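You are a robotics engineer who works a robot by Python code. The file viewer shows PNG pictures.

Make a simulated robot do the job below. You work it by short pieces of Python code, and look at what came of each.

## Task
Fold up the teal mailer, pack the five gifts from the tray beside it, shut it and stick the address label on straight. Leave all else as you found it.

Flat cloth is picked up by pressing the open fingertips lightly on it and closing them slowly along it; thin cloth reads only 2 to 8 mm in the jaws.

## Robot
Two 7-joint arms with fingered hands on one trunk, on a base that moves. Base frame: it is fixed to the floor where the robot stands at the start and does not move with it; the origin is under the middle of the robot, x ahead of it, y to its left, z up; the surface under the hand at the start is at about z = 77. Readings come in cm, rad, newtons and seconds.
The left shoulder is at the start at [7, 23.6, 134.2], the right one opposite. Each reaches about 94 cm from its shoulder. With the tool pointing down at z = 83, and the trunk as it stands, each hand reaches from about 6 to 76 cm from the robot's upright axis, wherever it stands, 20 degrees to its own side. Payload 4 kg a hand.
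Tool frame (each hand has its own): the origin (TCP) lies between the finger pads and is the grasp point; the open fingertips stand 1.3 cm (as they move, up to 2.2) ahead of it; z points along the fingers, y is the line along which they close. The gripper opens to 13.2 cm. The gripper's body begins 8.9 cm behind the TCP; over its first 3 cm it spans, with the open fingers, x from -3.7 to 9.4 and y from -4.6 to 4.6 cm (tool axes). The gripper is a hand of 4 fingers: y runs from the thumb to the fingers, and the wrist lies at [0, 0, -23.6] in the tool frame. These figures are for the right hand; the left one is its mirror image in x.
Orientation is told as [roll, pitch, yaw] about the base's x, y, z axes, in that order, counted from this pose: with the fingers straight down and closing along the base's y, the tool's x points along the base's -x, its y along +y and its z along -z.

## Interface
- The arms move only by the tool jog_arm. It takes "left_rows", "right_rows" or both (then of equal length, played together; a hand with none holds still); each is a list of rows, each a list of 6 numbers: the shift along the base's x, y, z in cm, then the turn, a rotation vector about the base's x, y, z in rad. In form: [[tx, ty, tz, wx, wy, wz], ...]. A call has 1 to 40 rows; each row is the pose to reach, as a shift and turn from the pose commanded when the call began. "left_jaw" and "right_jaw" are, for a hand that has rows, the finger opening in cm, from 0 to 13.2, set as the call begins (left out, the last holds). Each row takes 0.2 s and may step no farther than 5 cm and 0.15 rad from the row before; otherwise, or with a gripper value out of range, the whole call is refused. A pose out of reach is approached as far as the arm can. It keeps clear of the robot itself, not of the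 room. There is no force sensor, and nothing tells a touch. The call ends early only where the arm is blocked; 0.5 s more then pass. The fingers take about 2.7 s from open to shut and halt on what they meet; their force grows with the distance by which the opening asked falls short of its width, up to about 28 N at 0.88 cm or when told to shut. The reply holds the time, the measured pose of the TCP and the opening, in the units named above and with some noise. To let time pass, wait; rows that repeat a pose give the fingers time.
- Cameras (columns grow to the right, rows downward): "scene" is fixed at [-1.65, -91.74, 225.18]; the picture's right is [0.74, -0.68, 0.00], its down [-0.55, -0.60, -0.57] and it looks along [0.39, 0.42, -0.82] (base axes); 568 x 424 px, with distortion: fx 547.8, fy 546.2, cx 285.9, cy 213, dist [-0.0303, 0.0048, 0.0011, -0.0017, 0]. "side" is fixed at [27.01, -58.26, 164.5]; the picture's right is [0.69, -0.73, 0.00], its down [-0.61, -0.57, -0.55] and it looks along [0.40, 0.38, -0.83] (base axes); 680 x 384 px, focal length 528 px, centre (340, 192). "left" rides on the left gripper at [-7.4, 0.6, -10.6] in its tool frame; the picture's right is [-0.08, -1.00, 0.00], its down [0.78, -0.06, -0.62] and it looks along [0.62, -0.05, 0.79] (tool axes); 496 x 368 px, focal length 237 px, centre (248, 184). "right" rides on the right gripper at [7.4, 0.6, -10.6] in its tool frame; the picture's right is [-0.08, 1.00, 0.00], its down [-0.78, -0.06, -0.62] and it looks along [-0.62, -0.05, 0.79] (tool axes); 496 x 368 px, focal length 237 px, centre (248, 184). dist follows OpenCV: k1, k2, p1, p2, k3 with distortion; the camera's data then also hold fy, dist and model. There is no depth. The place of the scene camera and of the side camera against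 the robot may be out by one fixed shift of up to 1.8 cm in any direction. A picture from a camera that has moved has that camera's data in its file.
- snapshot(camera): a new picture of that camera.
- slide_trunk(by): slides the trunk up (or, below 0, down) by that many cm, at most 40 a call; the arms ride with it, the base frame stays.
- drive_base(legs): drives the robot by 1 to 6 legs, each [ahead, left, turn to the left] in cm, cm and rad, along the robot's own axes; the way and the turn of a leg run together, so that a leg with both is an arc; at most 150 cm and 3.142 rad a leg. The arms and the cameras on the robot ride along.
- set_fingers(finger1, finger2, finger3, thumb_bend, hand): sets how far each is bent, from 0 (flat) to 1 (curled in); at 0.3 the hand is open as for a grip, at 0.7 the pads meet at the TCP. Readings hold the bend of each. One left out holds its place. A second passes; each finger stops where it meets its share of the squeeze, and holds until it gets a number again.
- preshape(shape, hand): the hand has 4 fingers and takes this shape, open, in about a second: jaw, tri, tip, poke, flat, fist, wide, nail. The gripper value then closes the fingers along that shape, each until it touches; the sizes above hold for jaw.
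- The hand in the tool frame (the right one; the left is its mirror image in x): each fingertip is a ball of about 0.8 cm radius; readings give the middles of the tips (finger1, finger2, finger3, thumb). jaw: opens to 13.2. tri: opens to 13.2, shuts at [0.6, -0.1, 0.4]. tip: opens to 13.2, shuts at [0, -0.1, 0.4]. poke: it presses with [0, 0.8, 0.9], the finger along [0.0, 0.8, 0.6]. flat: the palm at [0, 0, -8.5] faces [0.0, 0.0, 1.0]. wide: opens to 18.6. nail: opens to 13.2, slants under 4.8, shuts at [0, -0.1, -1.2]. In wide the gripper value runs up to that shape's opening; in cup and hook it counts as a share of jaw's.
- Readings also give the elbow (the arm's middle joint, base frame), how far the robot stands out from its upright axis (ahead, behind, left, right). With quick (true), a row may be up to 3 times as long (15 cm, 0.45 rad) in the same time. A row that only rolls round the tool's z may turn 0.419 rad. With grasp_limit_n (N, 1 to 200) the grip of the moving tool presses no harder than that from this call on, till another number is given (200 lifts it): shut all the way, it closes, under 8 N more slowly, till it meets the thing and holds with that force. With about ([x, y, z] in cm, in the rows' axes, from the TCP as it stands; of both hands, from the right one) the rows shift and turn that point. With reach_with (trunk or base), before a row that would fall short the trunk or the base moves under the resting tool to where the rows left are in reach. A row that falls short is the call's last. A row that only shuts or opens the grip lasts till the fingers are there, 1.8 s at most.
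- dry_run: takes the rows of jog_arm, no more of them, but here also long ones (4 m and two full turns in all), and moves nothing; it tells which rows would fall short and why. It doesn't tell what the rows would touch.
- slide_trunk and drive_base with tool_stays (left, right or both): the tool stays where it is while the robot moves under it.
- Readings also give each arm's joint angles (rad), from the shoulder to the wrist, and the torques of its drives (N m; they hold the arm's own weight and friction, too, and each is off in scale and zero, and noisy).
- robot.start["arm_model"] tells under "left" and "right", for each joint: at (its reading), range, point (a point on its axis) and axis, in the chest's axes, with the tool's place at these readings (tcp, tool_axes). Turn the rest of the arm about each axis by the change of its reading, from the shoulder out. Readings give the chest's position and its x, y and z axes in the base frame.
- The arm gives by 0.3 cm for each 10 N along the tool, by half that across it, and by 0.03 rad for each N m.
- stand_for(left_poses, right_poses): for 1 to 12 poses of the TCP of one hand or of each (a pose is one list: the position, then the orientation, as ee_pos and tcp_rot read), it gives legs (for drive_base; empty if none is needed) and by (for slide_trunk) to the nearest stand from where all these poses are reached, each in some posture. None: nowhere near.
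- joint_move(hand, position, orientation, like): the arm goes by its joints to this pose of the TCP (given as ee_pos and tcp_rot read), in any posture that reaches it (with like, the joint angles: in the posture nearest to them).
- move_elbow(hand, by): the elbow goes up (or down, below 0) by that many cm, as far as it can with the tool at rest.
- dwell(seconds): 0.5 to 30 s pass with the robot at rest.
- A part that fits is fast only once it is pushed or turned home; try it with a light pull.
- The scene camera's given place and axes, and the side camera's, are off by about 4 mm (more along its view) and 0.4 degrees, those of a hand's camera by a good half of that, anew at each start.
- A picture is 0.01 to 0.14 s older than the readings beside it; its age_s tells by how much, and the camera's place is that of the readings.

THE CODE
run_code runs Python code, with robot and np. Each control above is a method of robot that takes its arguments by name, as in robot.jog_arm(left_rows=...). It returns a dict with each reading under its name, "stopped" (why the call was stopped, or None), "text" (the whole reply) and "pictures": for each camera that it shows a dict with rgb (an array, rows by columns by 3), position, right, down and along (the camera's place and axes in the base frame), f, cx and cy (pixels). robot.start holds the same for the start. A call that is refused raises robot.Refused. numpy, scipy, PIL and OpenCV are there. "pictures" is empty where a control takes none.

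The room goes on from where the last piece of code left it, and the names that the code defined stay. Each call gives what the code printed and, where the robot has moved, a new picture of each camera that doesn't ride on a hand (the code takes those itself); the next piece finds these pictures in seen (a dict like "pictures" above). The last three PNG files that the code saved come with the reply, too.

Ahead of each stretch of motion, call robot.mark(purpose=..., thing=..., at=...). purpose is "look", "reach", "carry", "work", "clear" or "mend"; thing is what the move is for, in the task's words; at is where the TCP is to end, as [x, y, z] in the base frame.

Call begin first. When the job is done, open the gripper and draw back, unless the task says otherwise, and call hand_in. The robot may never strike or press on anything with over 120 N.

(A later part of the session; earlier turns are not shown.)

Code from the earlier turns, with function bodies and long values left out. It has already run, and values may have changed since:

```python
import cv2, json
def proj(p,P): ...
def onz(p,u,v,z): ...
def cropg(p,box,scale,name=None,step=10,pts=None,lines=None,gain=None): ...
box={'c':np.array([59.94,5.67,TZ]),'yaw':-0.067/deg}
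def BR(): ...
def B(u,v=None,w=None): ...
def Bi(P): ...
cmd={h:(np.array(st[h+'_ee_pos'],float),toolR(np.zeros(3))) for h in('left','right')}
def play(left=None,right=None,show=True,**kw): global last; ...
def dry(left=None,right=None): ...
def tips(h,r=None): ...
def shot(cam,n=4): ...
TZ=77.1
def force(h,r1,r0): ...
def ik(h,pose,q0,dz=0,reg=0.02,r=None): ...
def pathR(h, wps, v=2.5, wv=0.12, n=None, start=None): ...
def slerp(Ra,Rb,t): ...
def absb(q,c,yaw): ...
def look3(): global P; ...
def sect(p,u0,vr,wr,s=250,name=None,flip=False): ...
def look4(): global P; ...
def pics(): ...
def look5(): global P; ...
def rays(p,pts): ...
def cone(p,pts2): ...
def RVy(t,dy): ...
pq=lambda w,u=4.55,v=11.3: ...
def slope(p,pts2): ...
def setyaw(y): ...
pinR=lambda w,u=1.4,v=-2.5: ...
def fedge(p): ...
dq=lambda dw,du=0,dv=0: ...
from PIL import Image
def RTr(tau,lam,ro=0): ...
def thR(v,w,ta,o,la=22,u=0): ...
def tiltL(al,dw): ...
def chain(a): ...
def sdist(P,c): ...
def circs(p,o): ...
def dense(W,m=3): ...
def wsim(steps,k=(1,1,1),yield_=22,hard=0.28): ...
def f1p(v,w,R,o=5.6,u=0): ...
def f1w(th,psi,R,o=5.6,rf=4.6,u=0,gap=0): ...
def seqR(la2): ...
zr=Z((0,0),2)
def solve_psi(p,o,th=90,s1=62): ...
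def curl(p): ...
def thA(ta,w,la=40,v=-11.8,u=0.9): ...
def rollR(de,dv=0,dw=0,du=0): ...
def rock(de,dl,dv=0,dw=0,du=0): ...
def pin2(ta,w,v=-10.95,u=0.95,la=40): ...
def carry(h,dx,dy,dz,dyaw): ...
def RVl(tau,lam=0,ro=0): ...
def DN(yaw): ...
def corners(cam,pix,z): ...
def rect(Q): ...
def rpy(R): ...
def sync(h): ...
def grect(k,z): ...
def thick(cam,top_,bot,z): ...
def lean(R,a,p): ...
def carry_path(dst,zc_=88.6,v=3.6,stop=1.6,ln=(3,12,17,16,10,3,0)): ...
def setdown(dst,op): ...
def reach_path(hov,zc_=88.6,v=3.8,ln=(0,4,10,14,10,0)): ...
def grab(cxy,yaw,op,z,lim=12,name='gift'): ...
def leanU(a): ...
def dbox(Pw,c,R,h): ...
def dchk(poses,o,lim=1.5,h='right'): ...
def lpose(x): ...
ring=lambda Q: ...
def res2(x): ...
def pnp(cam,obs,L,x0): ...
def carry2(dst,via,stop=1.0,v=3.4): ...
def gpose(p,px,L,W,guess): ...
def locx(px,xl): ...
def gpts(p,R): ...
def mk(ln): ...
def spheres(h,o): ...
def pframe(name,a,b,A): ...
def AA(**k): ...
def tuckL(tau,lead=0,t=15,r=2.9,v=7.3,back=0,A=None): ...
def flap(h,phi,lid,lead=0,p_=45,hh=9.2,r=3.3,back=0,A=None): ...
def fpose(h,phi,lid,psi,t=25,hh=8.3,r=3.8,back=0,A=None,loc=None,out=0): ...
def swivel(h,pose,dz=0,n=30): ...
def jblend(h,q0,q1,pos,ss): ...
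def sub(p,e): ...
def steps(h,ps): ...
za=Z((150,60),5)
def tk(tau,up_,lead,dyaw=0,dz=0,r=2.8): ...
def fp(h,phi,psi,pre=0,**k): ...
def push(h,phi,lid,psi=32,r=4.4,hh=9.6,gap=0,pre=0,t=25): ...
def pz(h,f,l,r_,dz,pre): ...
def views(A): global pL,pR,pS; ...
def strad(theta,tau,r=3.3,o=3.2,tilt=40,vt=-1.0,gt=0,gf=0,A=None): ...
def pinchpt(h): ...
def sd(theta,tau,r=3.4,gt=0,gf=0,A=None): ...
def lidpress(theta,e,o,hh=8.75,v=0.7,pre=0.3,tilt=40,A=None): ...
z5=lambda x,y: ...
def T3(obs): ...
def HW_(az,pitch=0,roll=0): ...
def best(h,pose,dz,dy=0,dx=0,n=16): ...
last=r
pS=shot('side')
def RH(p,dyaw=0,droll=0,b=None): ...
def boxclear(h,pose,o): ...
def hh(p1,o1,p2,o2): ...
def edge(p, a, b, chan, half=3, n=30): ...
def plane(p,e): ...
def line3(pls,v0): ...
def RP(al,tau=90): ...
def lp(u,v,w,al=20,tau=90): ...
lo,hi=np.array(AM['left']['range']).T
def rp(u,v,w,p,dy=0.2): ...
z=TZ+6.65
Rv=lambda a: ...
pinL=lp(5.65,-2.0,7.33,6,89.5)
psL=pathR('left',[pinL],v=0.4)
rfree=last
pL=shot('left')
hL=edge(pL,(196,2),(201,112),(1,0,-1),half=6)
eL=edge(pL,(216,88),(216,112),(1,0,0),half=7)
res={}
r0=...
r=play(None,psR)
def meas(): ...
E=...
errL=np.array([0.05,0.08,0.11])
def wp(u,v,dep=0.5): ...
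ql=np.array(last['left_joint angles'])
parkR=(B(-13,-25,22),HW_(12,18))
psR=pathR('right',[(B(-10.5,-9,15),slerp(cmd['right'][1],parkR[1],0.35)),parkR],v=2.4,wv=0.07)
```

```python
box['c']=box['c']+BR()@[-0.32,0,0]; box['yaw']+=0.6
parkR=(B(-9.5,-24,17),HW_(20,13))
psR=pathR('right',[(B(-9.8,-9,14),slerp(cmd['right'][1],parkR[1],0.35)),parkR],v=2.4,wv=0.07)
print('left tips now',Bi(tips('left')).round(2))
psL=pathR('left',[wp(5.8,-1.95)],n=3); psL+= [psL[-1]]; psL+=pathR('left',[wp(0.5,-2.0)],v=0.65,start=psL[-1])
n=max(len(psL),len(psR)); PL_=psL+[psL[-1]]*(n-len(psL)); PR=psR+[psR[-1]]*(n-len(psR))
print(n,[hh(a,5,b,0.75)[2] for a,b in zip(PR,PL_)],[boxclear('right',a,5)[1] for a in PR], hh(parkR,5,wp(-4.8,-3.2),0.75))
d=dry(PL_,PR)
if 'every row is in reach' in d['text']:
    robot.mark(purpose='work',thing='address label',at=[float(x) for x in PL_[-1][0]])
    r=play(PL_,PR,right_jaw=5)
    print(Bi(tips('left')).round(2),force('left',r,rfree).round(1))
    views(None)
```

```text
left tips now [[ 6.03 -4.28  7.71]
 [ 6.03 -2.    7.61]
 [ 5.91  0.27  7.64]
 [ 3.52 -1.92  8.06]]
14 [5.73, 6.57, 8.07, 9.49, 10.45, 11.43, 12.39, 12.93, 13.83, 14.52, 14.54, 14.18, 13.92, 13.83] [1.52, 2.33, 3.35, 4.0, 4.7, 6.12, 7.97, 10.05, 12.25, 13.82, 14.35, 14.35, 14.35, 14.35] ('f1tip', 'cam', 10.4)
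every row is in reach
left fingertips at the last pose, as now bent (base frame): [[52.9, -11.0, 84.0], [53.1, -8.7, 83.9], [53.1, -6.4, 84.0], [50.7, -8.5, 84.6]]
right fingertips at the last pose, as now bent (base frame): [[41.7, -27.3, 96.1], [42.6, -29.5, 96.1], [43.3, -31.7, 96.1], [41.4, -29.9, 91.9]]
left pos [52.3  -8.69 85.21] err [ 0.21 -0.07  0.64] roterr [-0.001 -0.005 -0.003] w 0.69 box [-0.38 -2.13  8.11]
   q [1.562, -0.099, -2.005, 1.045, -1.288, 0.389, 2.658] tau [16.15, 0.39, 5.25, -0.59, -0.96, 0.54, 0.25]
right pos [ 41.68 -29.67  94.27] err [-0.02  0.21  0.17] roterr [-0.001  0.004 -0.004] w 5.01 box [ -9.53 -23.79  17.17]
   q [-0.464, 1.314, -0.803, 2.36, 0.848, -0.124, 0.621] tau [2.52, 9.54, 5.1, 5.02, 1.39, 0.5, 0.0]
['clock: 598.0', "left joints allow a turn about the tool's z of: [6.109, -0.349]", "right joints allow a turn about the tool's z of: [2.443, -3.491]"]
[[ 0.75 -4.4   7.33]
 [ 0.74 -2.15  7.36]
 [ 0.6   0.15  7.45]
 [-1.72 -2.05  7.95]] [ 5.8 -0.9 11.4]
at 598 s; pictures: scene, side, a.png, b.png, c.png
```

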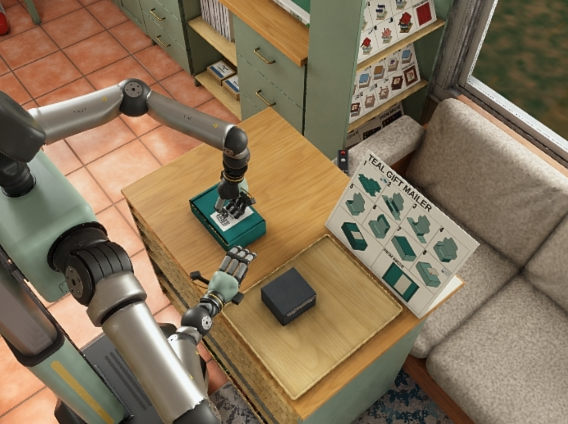

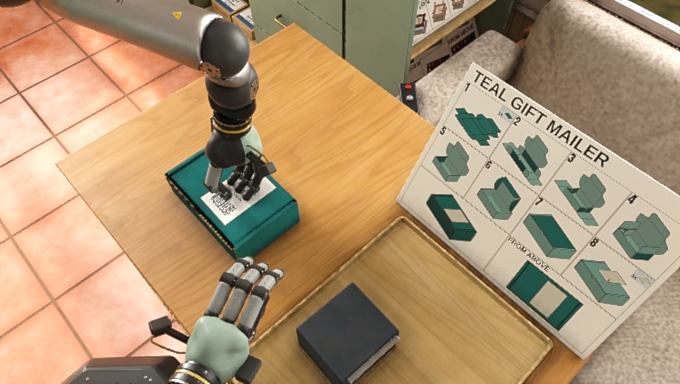

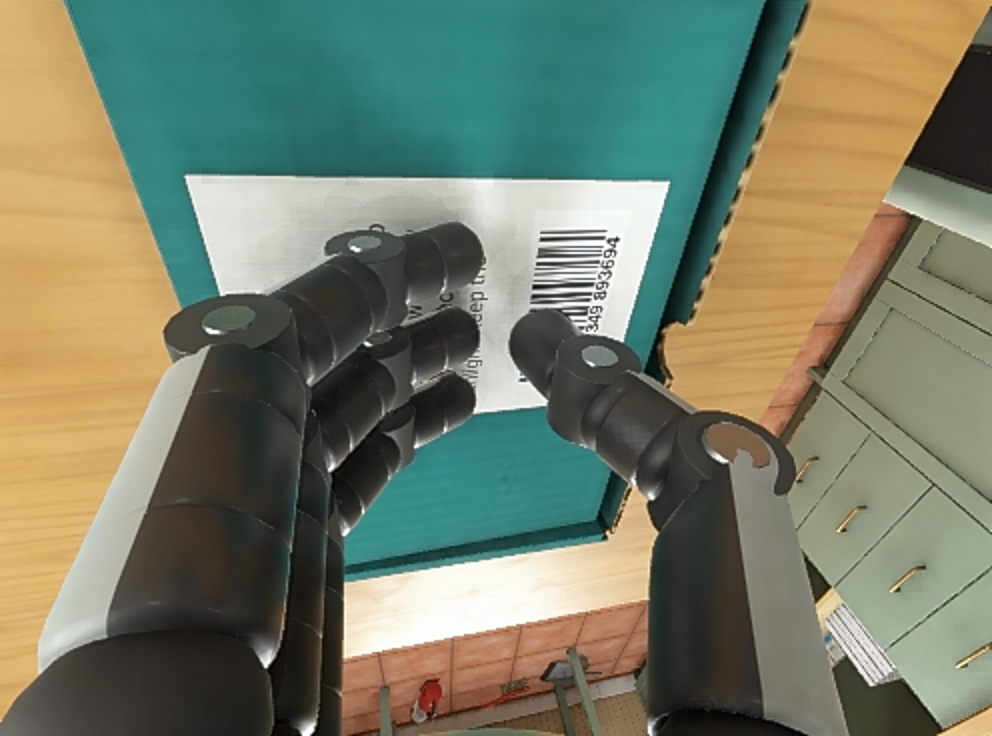

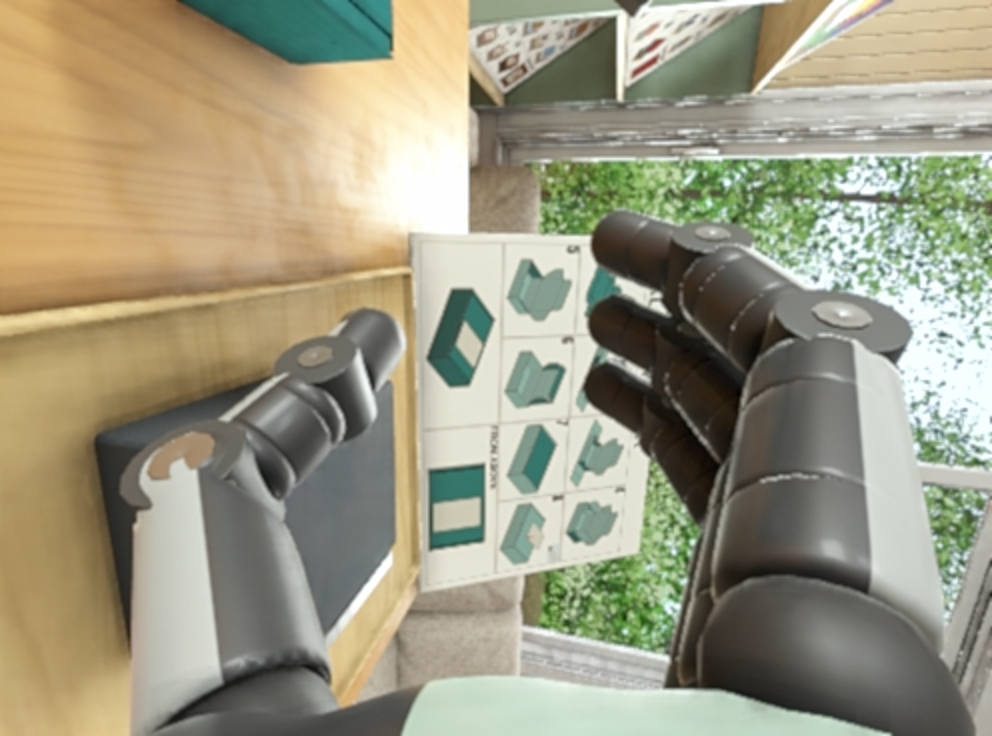

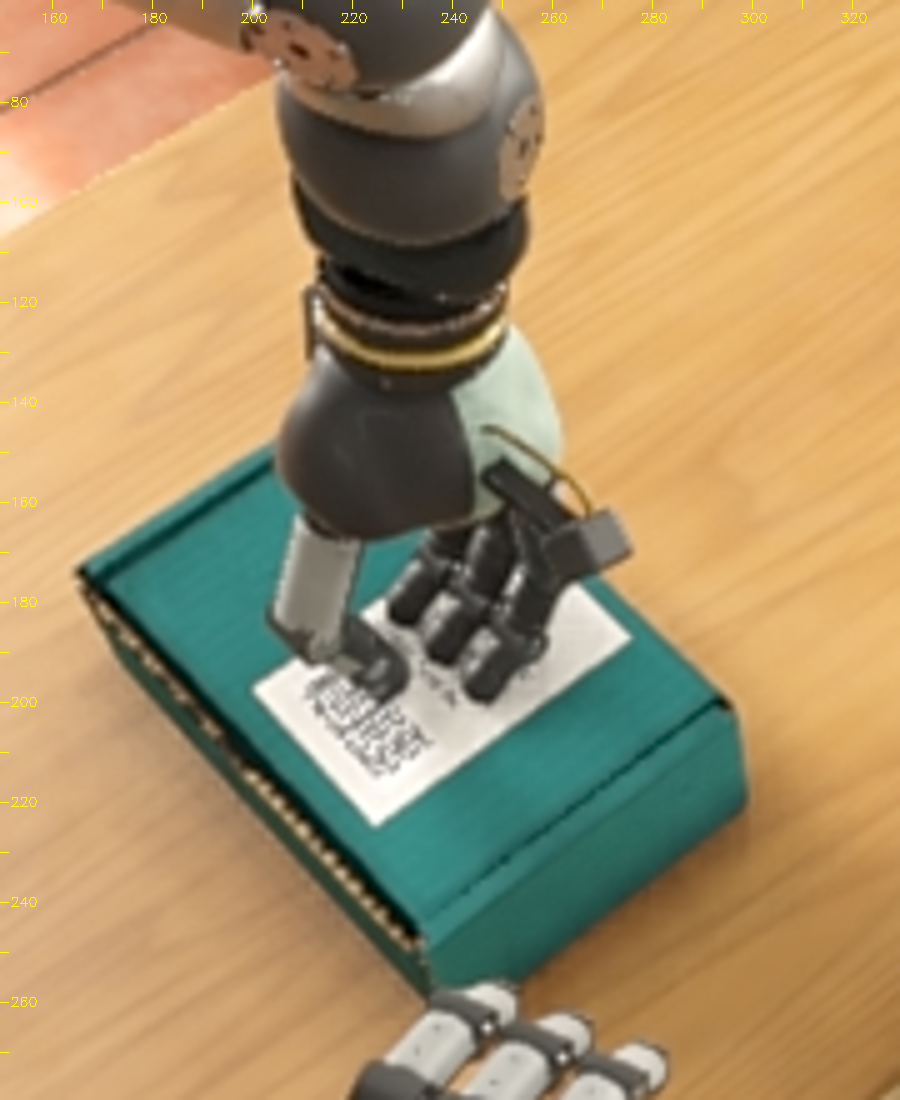

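```python
errL=np.array([0.05,0.02,0.11])
def line(pts,step=0.7):
    out=[]
    for a,b in zip(pts[:-1],pts[1:]):
        k=int(np.ceil(np.hypot(b[0]-a[0],b[1]-a[1])/step)); out+=[wp(a[0]+(b[0]-a[0])*t,a[1]+(b[1]-a[1])*t) for t in np.arange(1,k+1)/k]
    return out
ps=line([(0.5,-2),(-4.9,-2.0),(-4.9,-3.1),(5.55,-3.1)])
print(len(ps),steps('left',ps)); d=dry(ps,None)
if 'every row is in reach' in d['text']:
    robot.mark(purpose='work',thing='address label',at=[float(x) for x in ps[-1][0]])
    r=play(ps,None)
    print(Bi(tips('left')).round(2),force('left',r,rfree).round(1))
    views(None)
```

```text
25 (0.014501711246693047, 0.6864406960401557)
every row is in reach
left fingertips at the last pose, as now bent (base frame): [[57.9, -12.4, 84.2], [58.0, -10.1, 84.2], [58.1, -7.8, 84.2], [55.6, -9.9, 84.6]]
left pos [ 56.77 -10.05  85.38] err [-0.2  -0.05  0.7 ] roterr [0.001 0.001 0.003] w 0.66 box [ 4.17 -3.18  8.28]
   q [1.567, -0.19, -2.093, 0.876, -1.218, 0.415, 2.618] tau [20.45, 1.97, 4.85, -3.18, 0.84, -0.75, 0.04]
['clock: 603.5', "left joints allow a turn about the tool's z of: [5.934, -0.524]"]
[[ 5.45 -5.49  7.54]
 [ 5.18 -3.22  7.5 ]
 [ 5.19 -0.89  7.73]
 [ 2.85 -3.11  7.98]] [-3.8  1.4 11. ]
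at 603 s; pictures: scene, side, a.png, b.png, c.png
```

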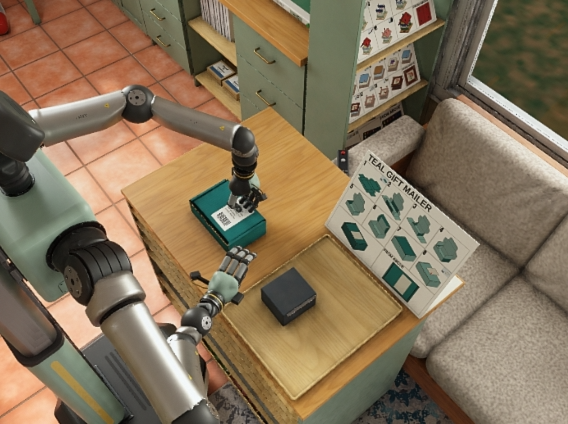

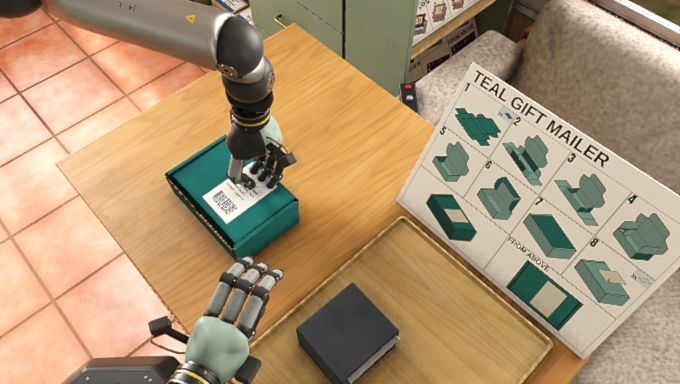

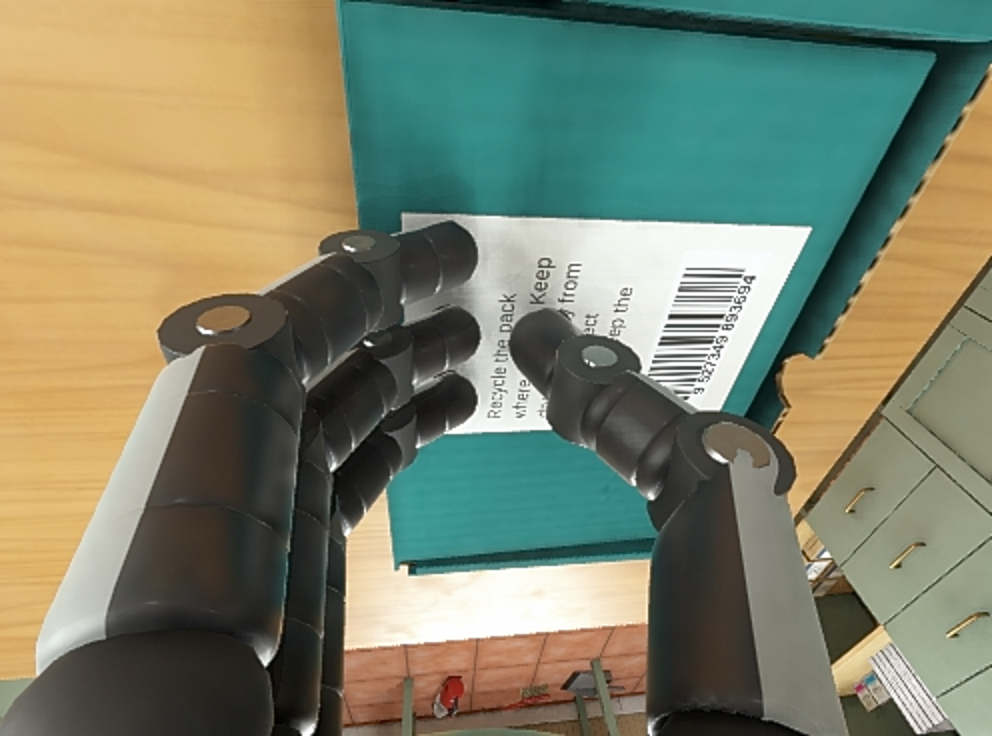

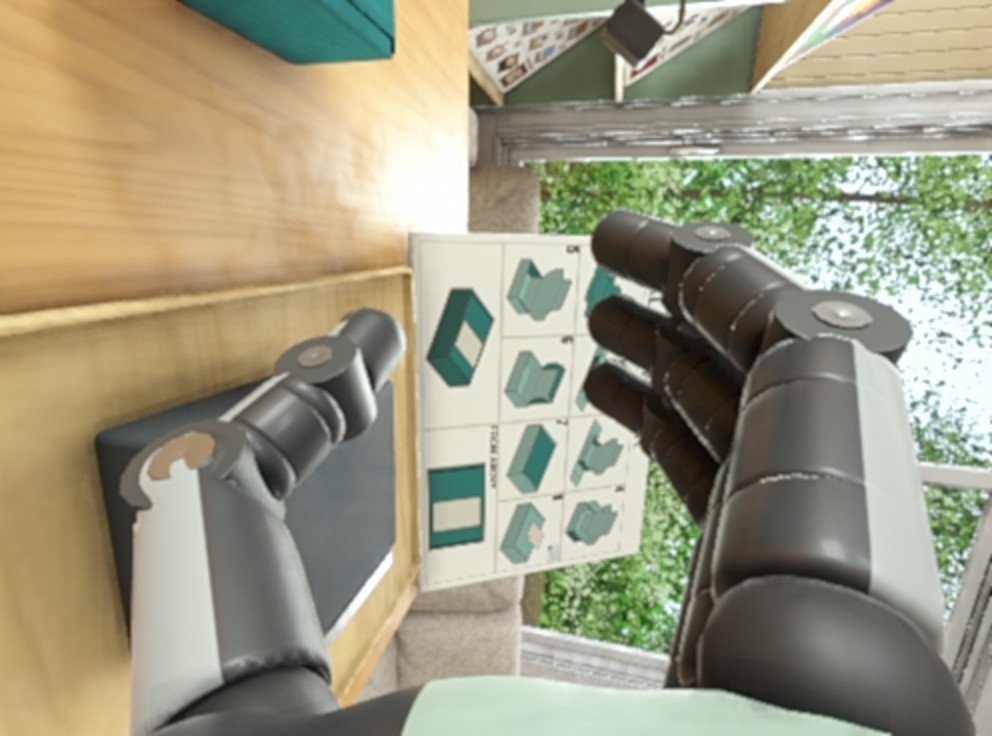

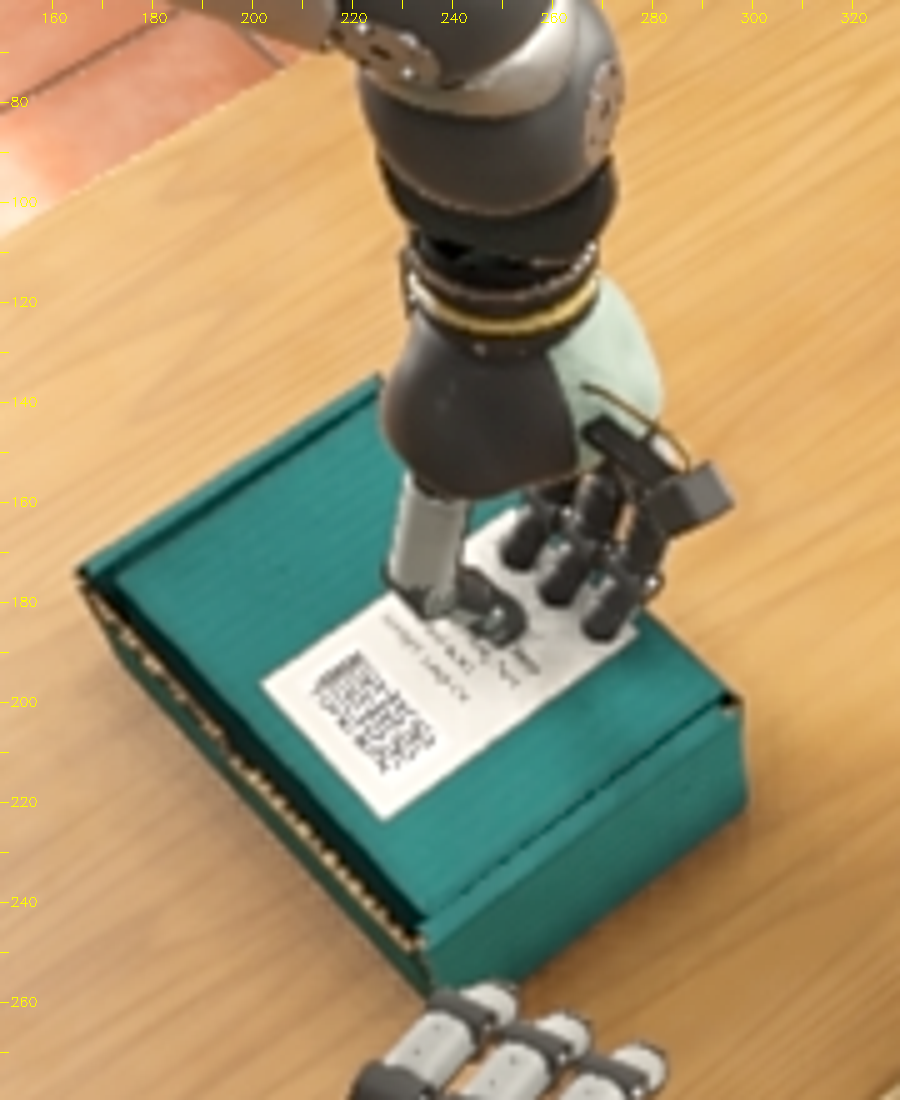

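```python
ps=line([(5.55,-3.1),(5.75,-0.8),(-4.95,-0.8)])
print(len(ps),steps('left',ps)); d=dry(ps,None)
if 'every row is in reach' in d['text']:
    robot.mark(purpose='work',thing='address label',at=[float(x) for x in ps[-1][0]])
    r=play(ps,None)
    print(Bi(tips('left')).round(2),force('left',r,rfree).round(1))
    views(None)
```

```text
20 (0.0139206020041521, 0.6590026023998169)
every row is in reach
left fingertips at the last pose, as now bent (base frame): [[47.6, -9.3, 83.7], [47.6, -7.0, 83.7], [47.8, -4.7, 83.7], [45.4, -6.9, 84.7]]
left pos [47.07 -7.   85.15] err [ 0.23 -0.01  0.71] roterr [ 0.001 -0.005 -0.002] w 0.71 box [-5.71 -0.81  8.05]
   q [1.546, -0.026, -1.986, 1.201, -1.307, 0.417, 2.724] tau [15.8, -0.79, 5.1, -0.96, -0.88, 0.37, 0.05]
['clock: 608.0', "left joints allow a turn about the tool's z of: [6.109, -0.349]"]
[[-4.92 -3.11  7.27]
 [-4.77 -0.77  7.21]
 [-4.75  1.5   7.17]
 [-7.07 -0.72  8.04]] [ 6.9 -0.6 11.9]
at 608 s; pictures: scene, side, a.png, b.png, c.png
```

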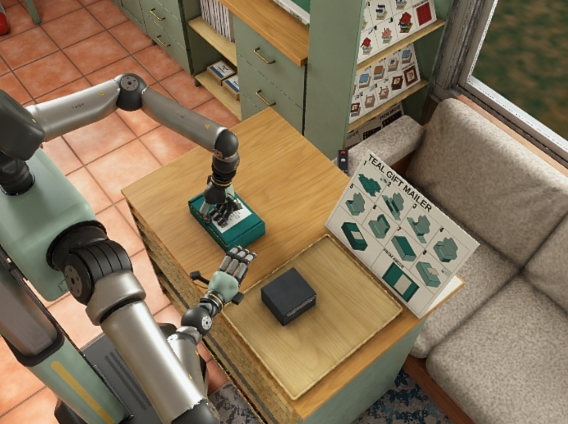

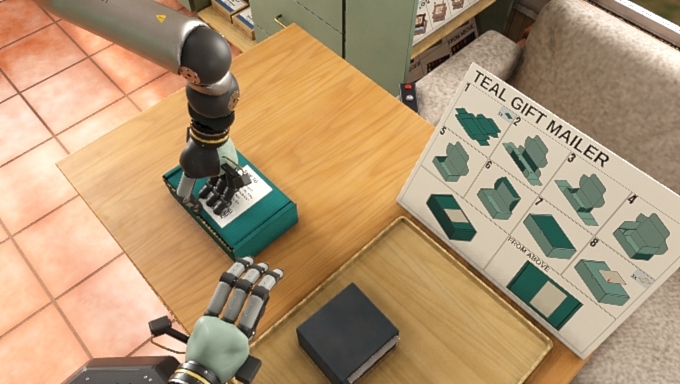

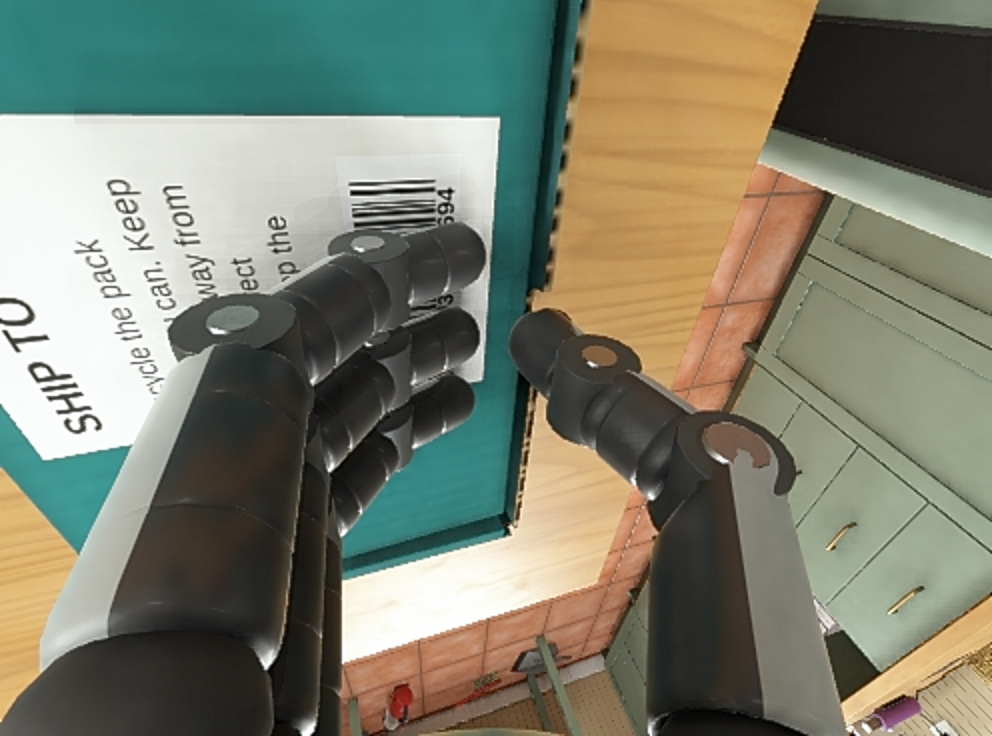

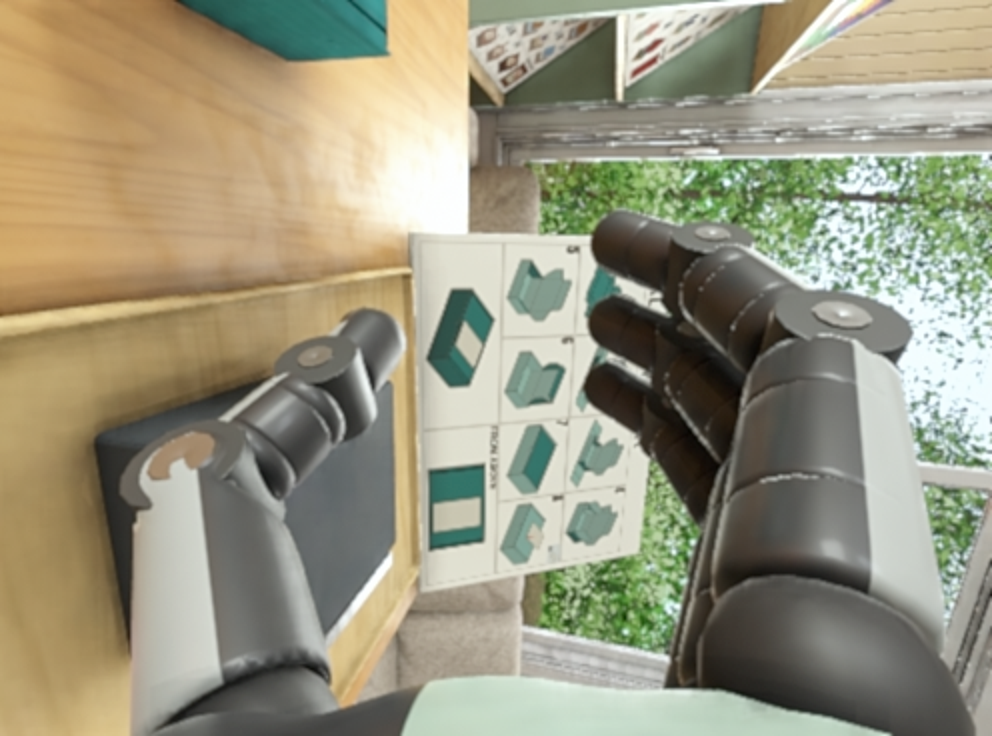

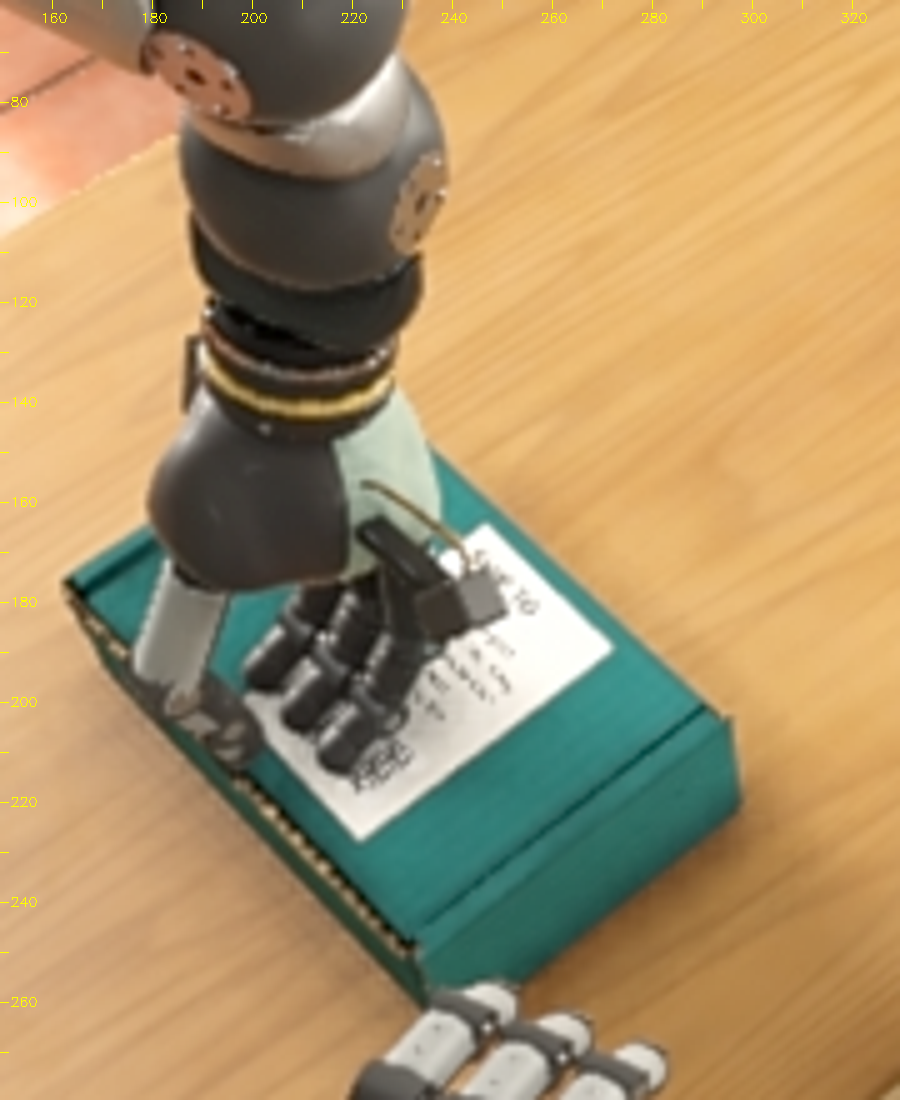

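```python
p=wp(-4.8,-0.8,0.92)
ps=pathR('left',[p],n=2)+[p]*2
robot.mark(purpose='work',thing='address label',at=[float(x) for x in p[0]])
r=play(ps,None)
print(Bi(tips('left')).round(2),force('left',r,rfree).round(1))
F=force('left',r,rfree)[2]
if F<27:
    for u in(-0.15,3.7):
        u0=-4.8 if u<0 else -0.15; v0=-0.8 if u<0 else -2.0
        p=wp(u,-2.0,0.9)
        ps=pathR('left',[wp(u0+0.1,v0,-0.8),wp((u0+u)/2,(v0-2)/2,-1.3),wp(u-0.05,-2,-0.7),p],v=0.8)+[p]*2
        robot.mark(purpose='work',thing='address label',at=[float(x) for x in p[0]])
        r=play(ps,None)
        print(len(ps),Bi(tips('left')).round(2),force('left',r,rfree).round(1))
        if force('left',r,rfree)[2]>30: break
views(None)
```

```text
left pos [47.28 -6.92 85.17] err [0.3  0.08 1.15] roterr [ 0.003 -0.001 -0.002] w 0.66 box [-5.51 -0.71  8.07]
   q [1.543, -0.033, -1.991, 1.183, -1.309, 0.422, 2.714] tau [13.77, 0.43, 4.37, -0.5, -0.02, -0.02, 0.17]
['clock: 609.3', "left joints allow a turn about the tool's z of: [6.109, -0.349]"]
[[-4.73 -3.07  7.27]
 [-4.69 -0.71  7.2 ]
 [-4.8   1.67  7.3 ]
 [-6.86 -0.63  8.06]] [ 5.8  0.8 17.9]
left pos [51.68 -8.57 85.06] err [ 0.22 -0.06  0.9 ] roterr [-0.003 -0.001 -0.003] w 0.79 box [-1.01 -2.05  7.96]
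   q [1.546, -0.099, -2.011, 1.04, -1.286, 0.394, 2.655] tau [14.5, -0.31, 4.4, -1.7, 0.24, -0.01, 0.1]
['clock: 612.6', "left joints allow a turn about the tool's z of: [6.109, -0.349]"]
14 [[-0.07 -4.45  7.42]
 [-0.21 -2.05  7.38]
 [-0.23  0.3   7.31]
 [-2.35 -1.97  7.82]] [ 3.2  1.7 17.7]
left pos [55.31 -8.83 85.1 ] err [ 0.08 -0.06  0.86] roterr [-0.001 -0.009 -0.002] w 0.73 box [ 2.63 -2.06  8.  ]
   q [1.56, -0.136, -2.051, 0.953, -1.239, 0.382, 2.623] tau [13.9, 0.57, 3.73, -1.02, -0.7, 0.11, 0.23]
['clock: 615.7', "left joints allow a turn about the tool's z of: [5.934, -0.524]"]
13 [[ 3.62 -4.45  7.54]
 [ 3.48 -2.05  7.5 ]
 [ 3.46  0.3   7.43]
 [ 1.3  -1.98  7.74]] [ 3.6 -0.8 17.6]
at 616 s; pictures: scene, side, a.png, b.png, c.png
```

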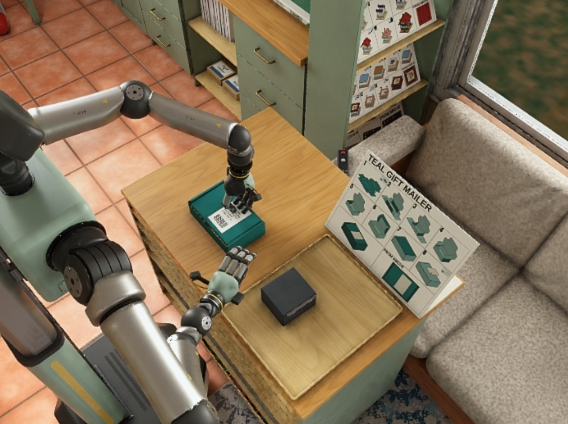

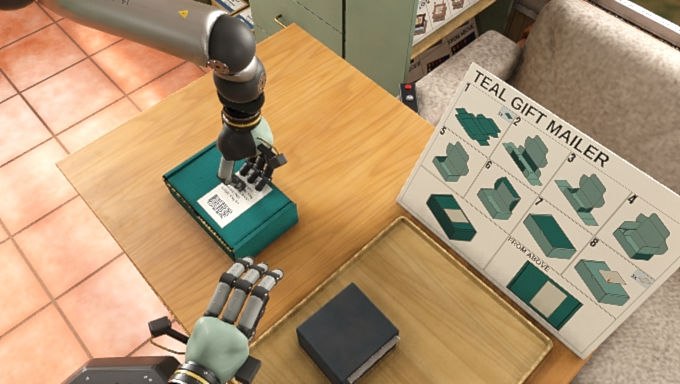

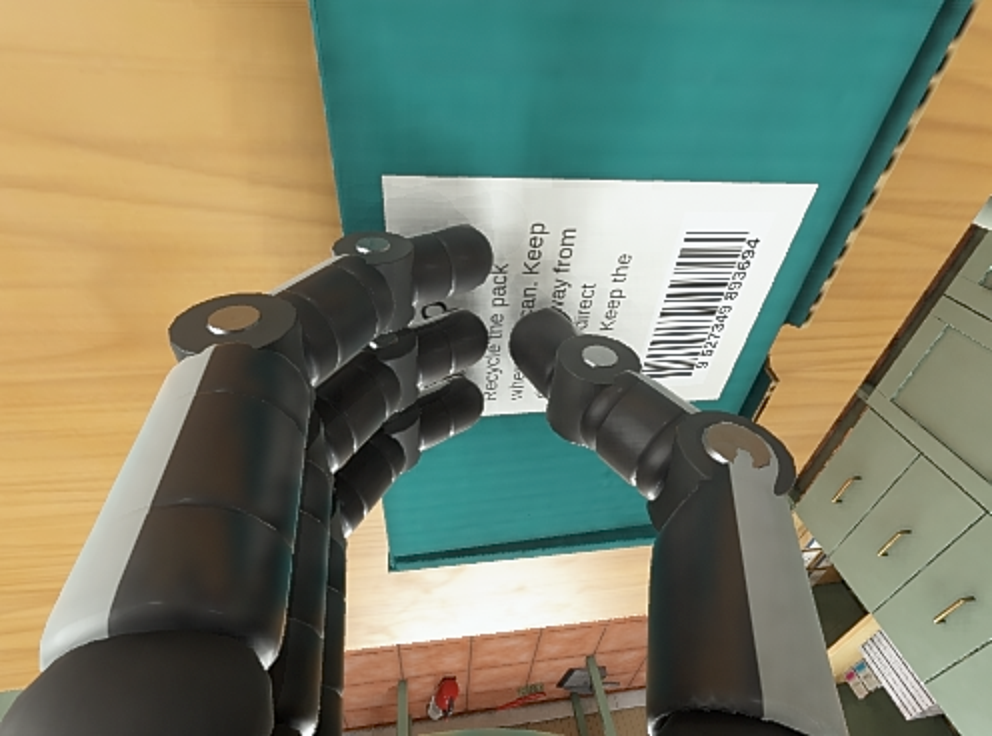

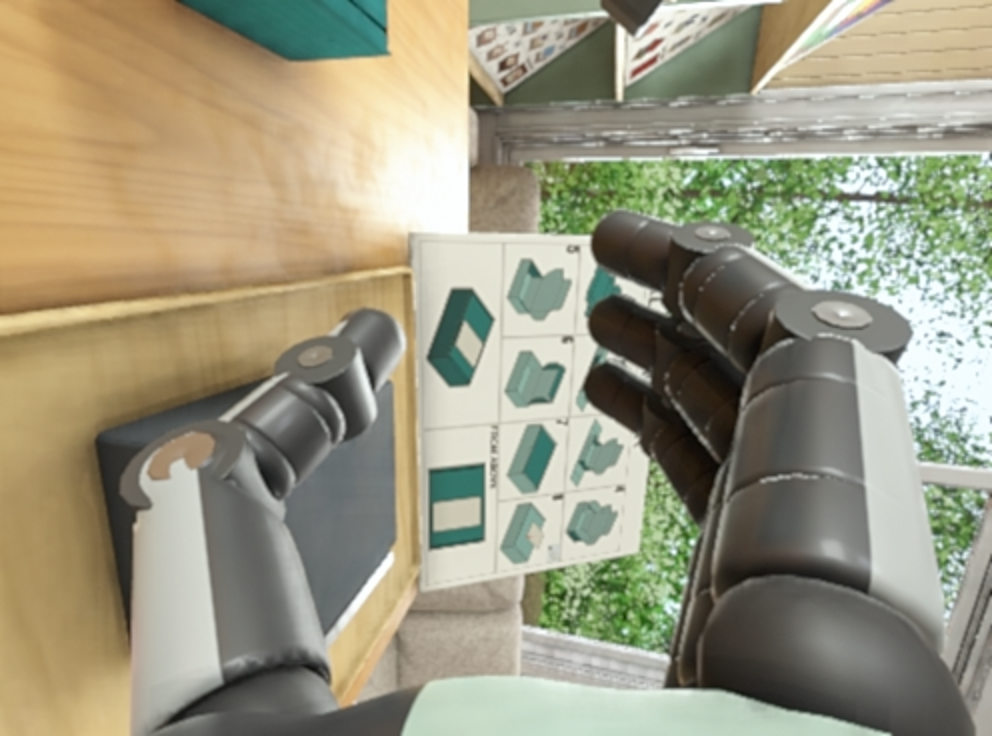

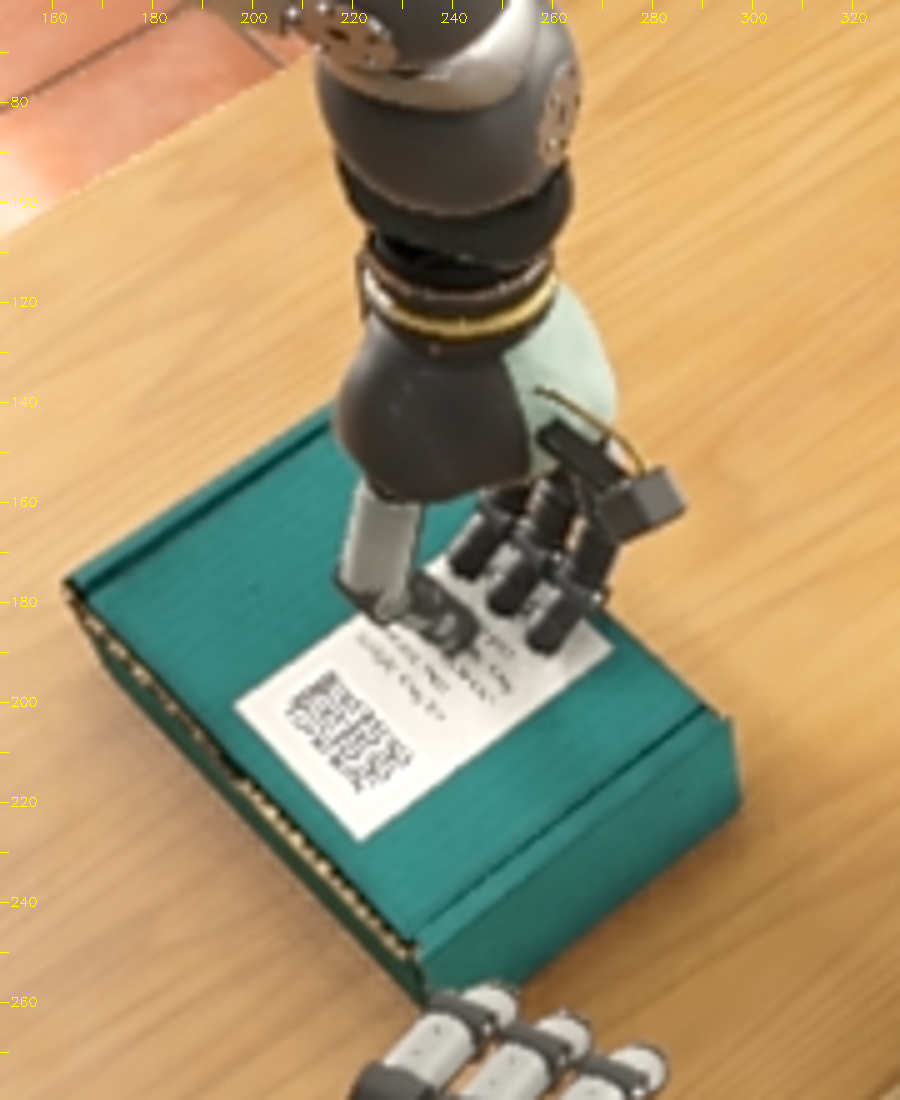

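```python
p0,R0=cmd['left']
endL=(B(-1.0,9,25),RVl(55,0))
ps=pathR('left',[(p0+[0,0,3.2],R0),(B(1.5,1.5,17),slerp(R0,endL[1],0.45)),endL],v=2.2,wv=0.08)
d=dry(ps,None); print(len(ps),[Bi(p[0]).round(1).tolist() for p in ps[:4]])
if 'every row is in reach' in d['text']:
    robot.mark(purpose='clear',thing='teal mailer',at=[float(x) for x in endL[0]])
    r=play(ps[:3],None,show=False)
    r=play(ps[3:],None,left_jaw=10)
    views(None)
```

```text
every row is in reach
left fingertips at the last pose, as now bent (base frame): [[53.2, 0.3, 103.3], [53.3, 2.2, 101.9], [53.4, 4.1, 100.6], [51.1, 2.3, 101.9]]
12 [[2.6, -2.0, 7.7], [2.6, -2.0, 9.2], [2.5, -1.9, 11.4], [2.3, -1.0, 13.4]]
left pos [ 52.35   2.6  102.25] err [-0.1   0.14  0.15] roterr [-0.006 -0.    -0.005] w 9.87 box [-1.11  9.14 25.15]
   q [1.693, 0.803, -1.695, 1.829, -0.993, 0.394, 2.648] tau [20.31, 0.31, 9.75, -1.5, 1.28, 0.27, 0.06]
['clock: 619.6', "left joints allow a turn about the tool's z of: [5.934, -0.349]"]
at 620 s; pictures: scene, side, a.png, b.png, c.png
```

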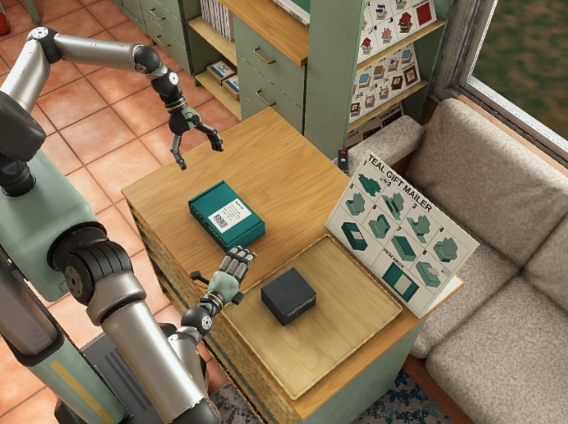

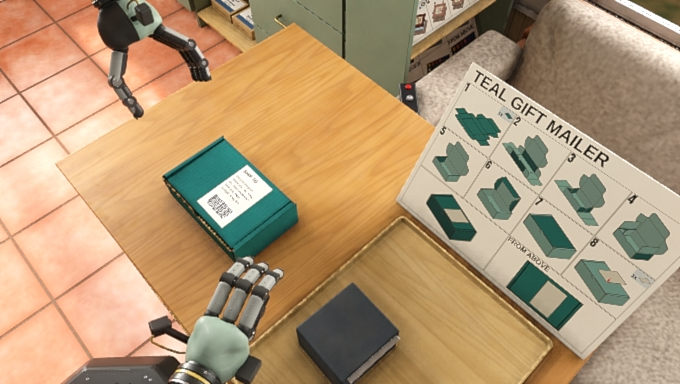

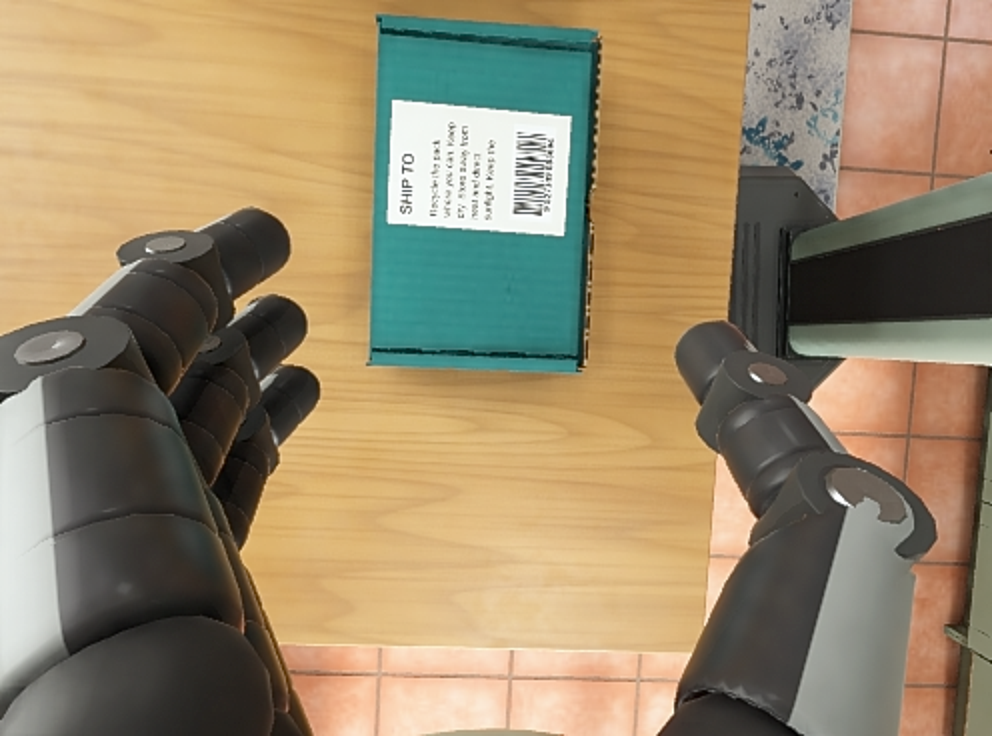

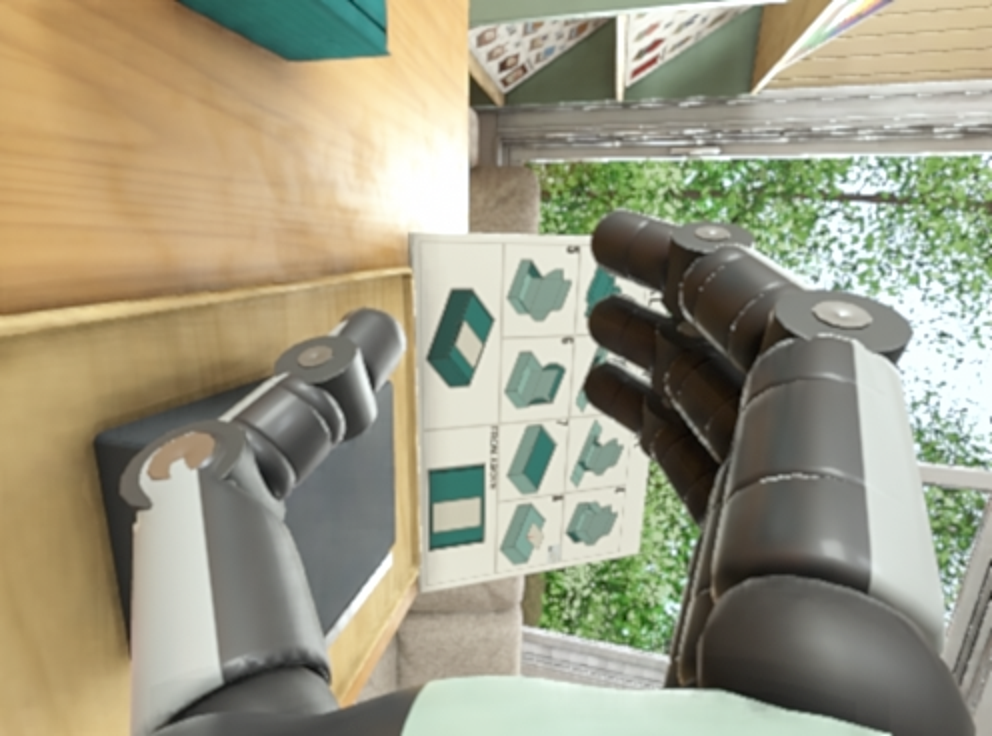

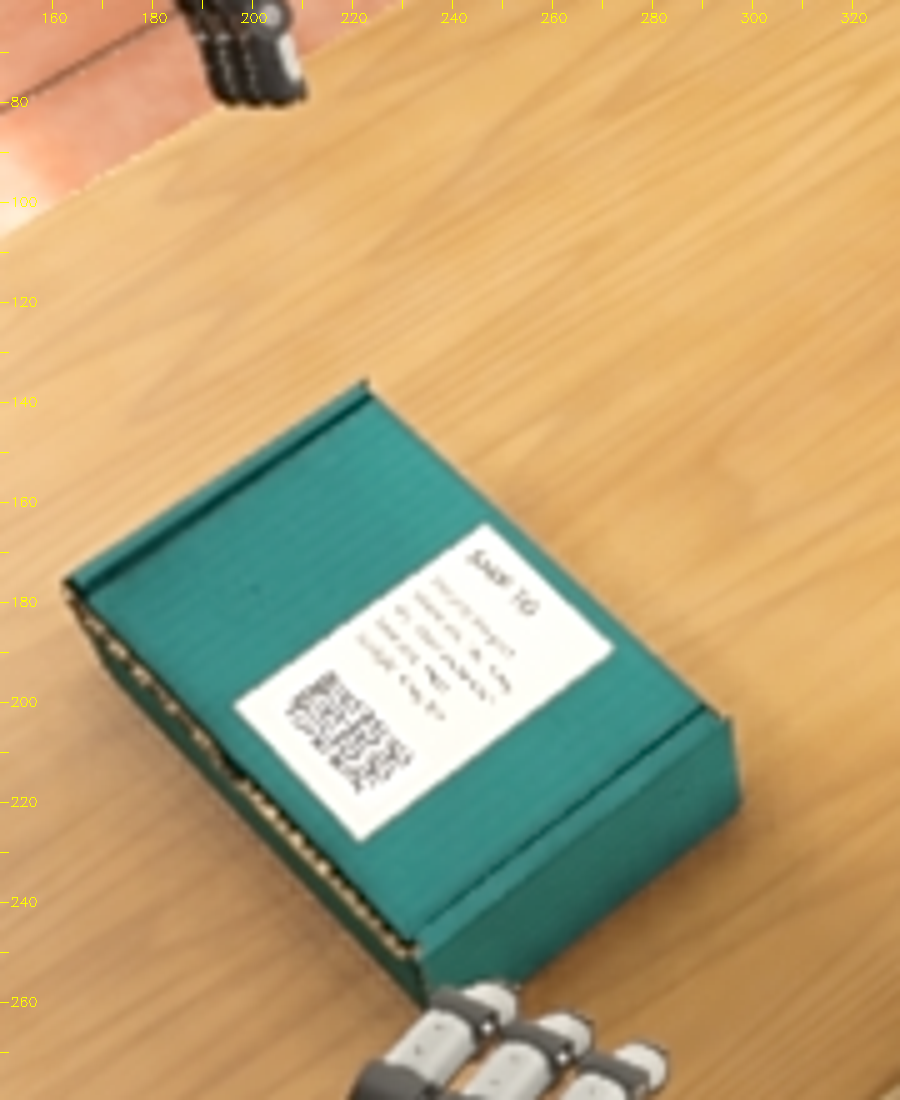

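```python
E=dict(hinge=edge(pL,(188.5,16),(185,172),(1,0,-1),half=2),far=edge(pL,(196,50),(193,111),(1,0,0),half=2),right=edge(pL,(196,49.5),(285,58),(1,0,0),half=2),near=edge(pL,(285,58),(281.5,117.5),(1,0,0),half=2),left=edge(pL,(193,111.5),(281.5,118),(1,0,0),half=2))
o=meas()
for nm,a_,b_ in(('FR',za(613,648),zr(392,100)),('FL',za(486,522),zr(386,223)),('NL',za(233,705),zr(564,236)),('NR',za(361,841),zr(571,116))):
    x,f=T3([(pS,a_,1),(pL,b_,1)]); print(nm,Bi(x).round(2),f)
uu,vv_=np.meshgrid(np.linspace(10,-11,630),np.linspace(14,-14,840),indexing='ij')
q=proj(pL,B(np.stack([uu,vv_,np.full_like(uu,6.6)],-1).reshape(-1,3))).reshape(630,840,2).astype(np.float32)
Image.fromarray(cv2.remap(pL['rgb'],q[...,0],q[...,1],cv2.INTER_CUBIC)).save('a.png')
s0=robot.start['pictures']; pC=shot('scene')
Image.fromarray(np.vstack([s0['side']['rgb'],pS['rgb']])).resize((1020,1152),Image.BICUBIC).save('b.png')
Image.fromarray(np.hstack([s0['scene']['rgb'],pC['rgb']])).save('c.png')
```

```text
hinge 0.1 [ 6.5  -9.84  6.65] [6.2  9.57 6.65] 0.87
far 0.16 [ 5.44 -5.8   6.65] [5.44 1.77 6.65] -0.01
right 0.14 [ 5.39 -5.88  6.65] [-5.91 -5.7   6.65] -0.9
near 0.16 [-5.93 -5.68  6.65] [-5.97  1.84  6.65] 0.26
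left 0.15 [5.42 1.77 6.65] [-5.94  1.84  6.65] -0.33
FR [ 5.41 -5.77  6.83] [ 0.1 -0.1  0.1  0. ]
FL [5.42 1.85 7.  ] [-0.  0. -0. -0.]
NL [-6.02  1.83  6.54] [ 0.7 -0.2  0.5  0.2]
NR [-5.99 -5.84  6.41] [ 0.4 -0.2  0.3  0.1]
at 620 s; pictures: a.png, b.png, c.png
```

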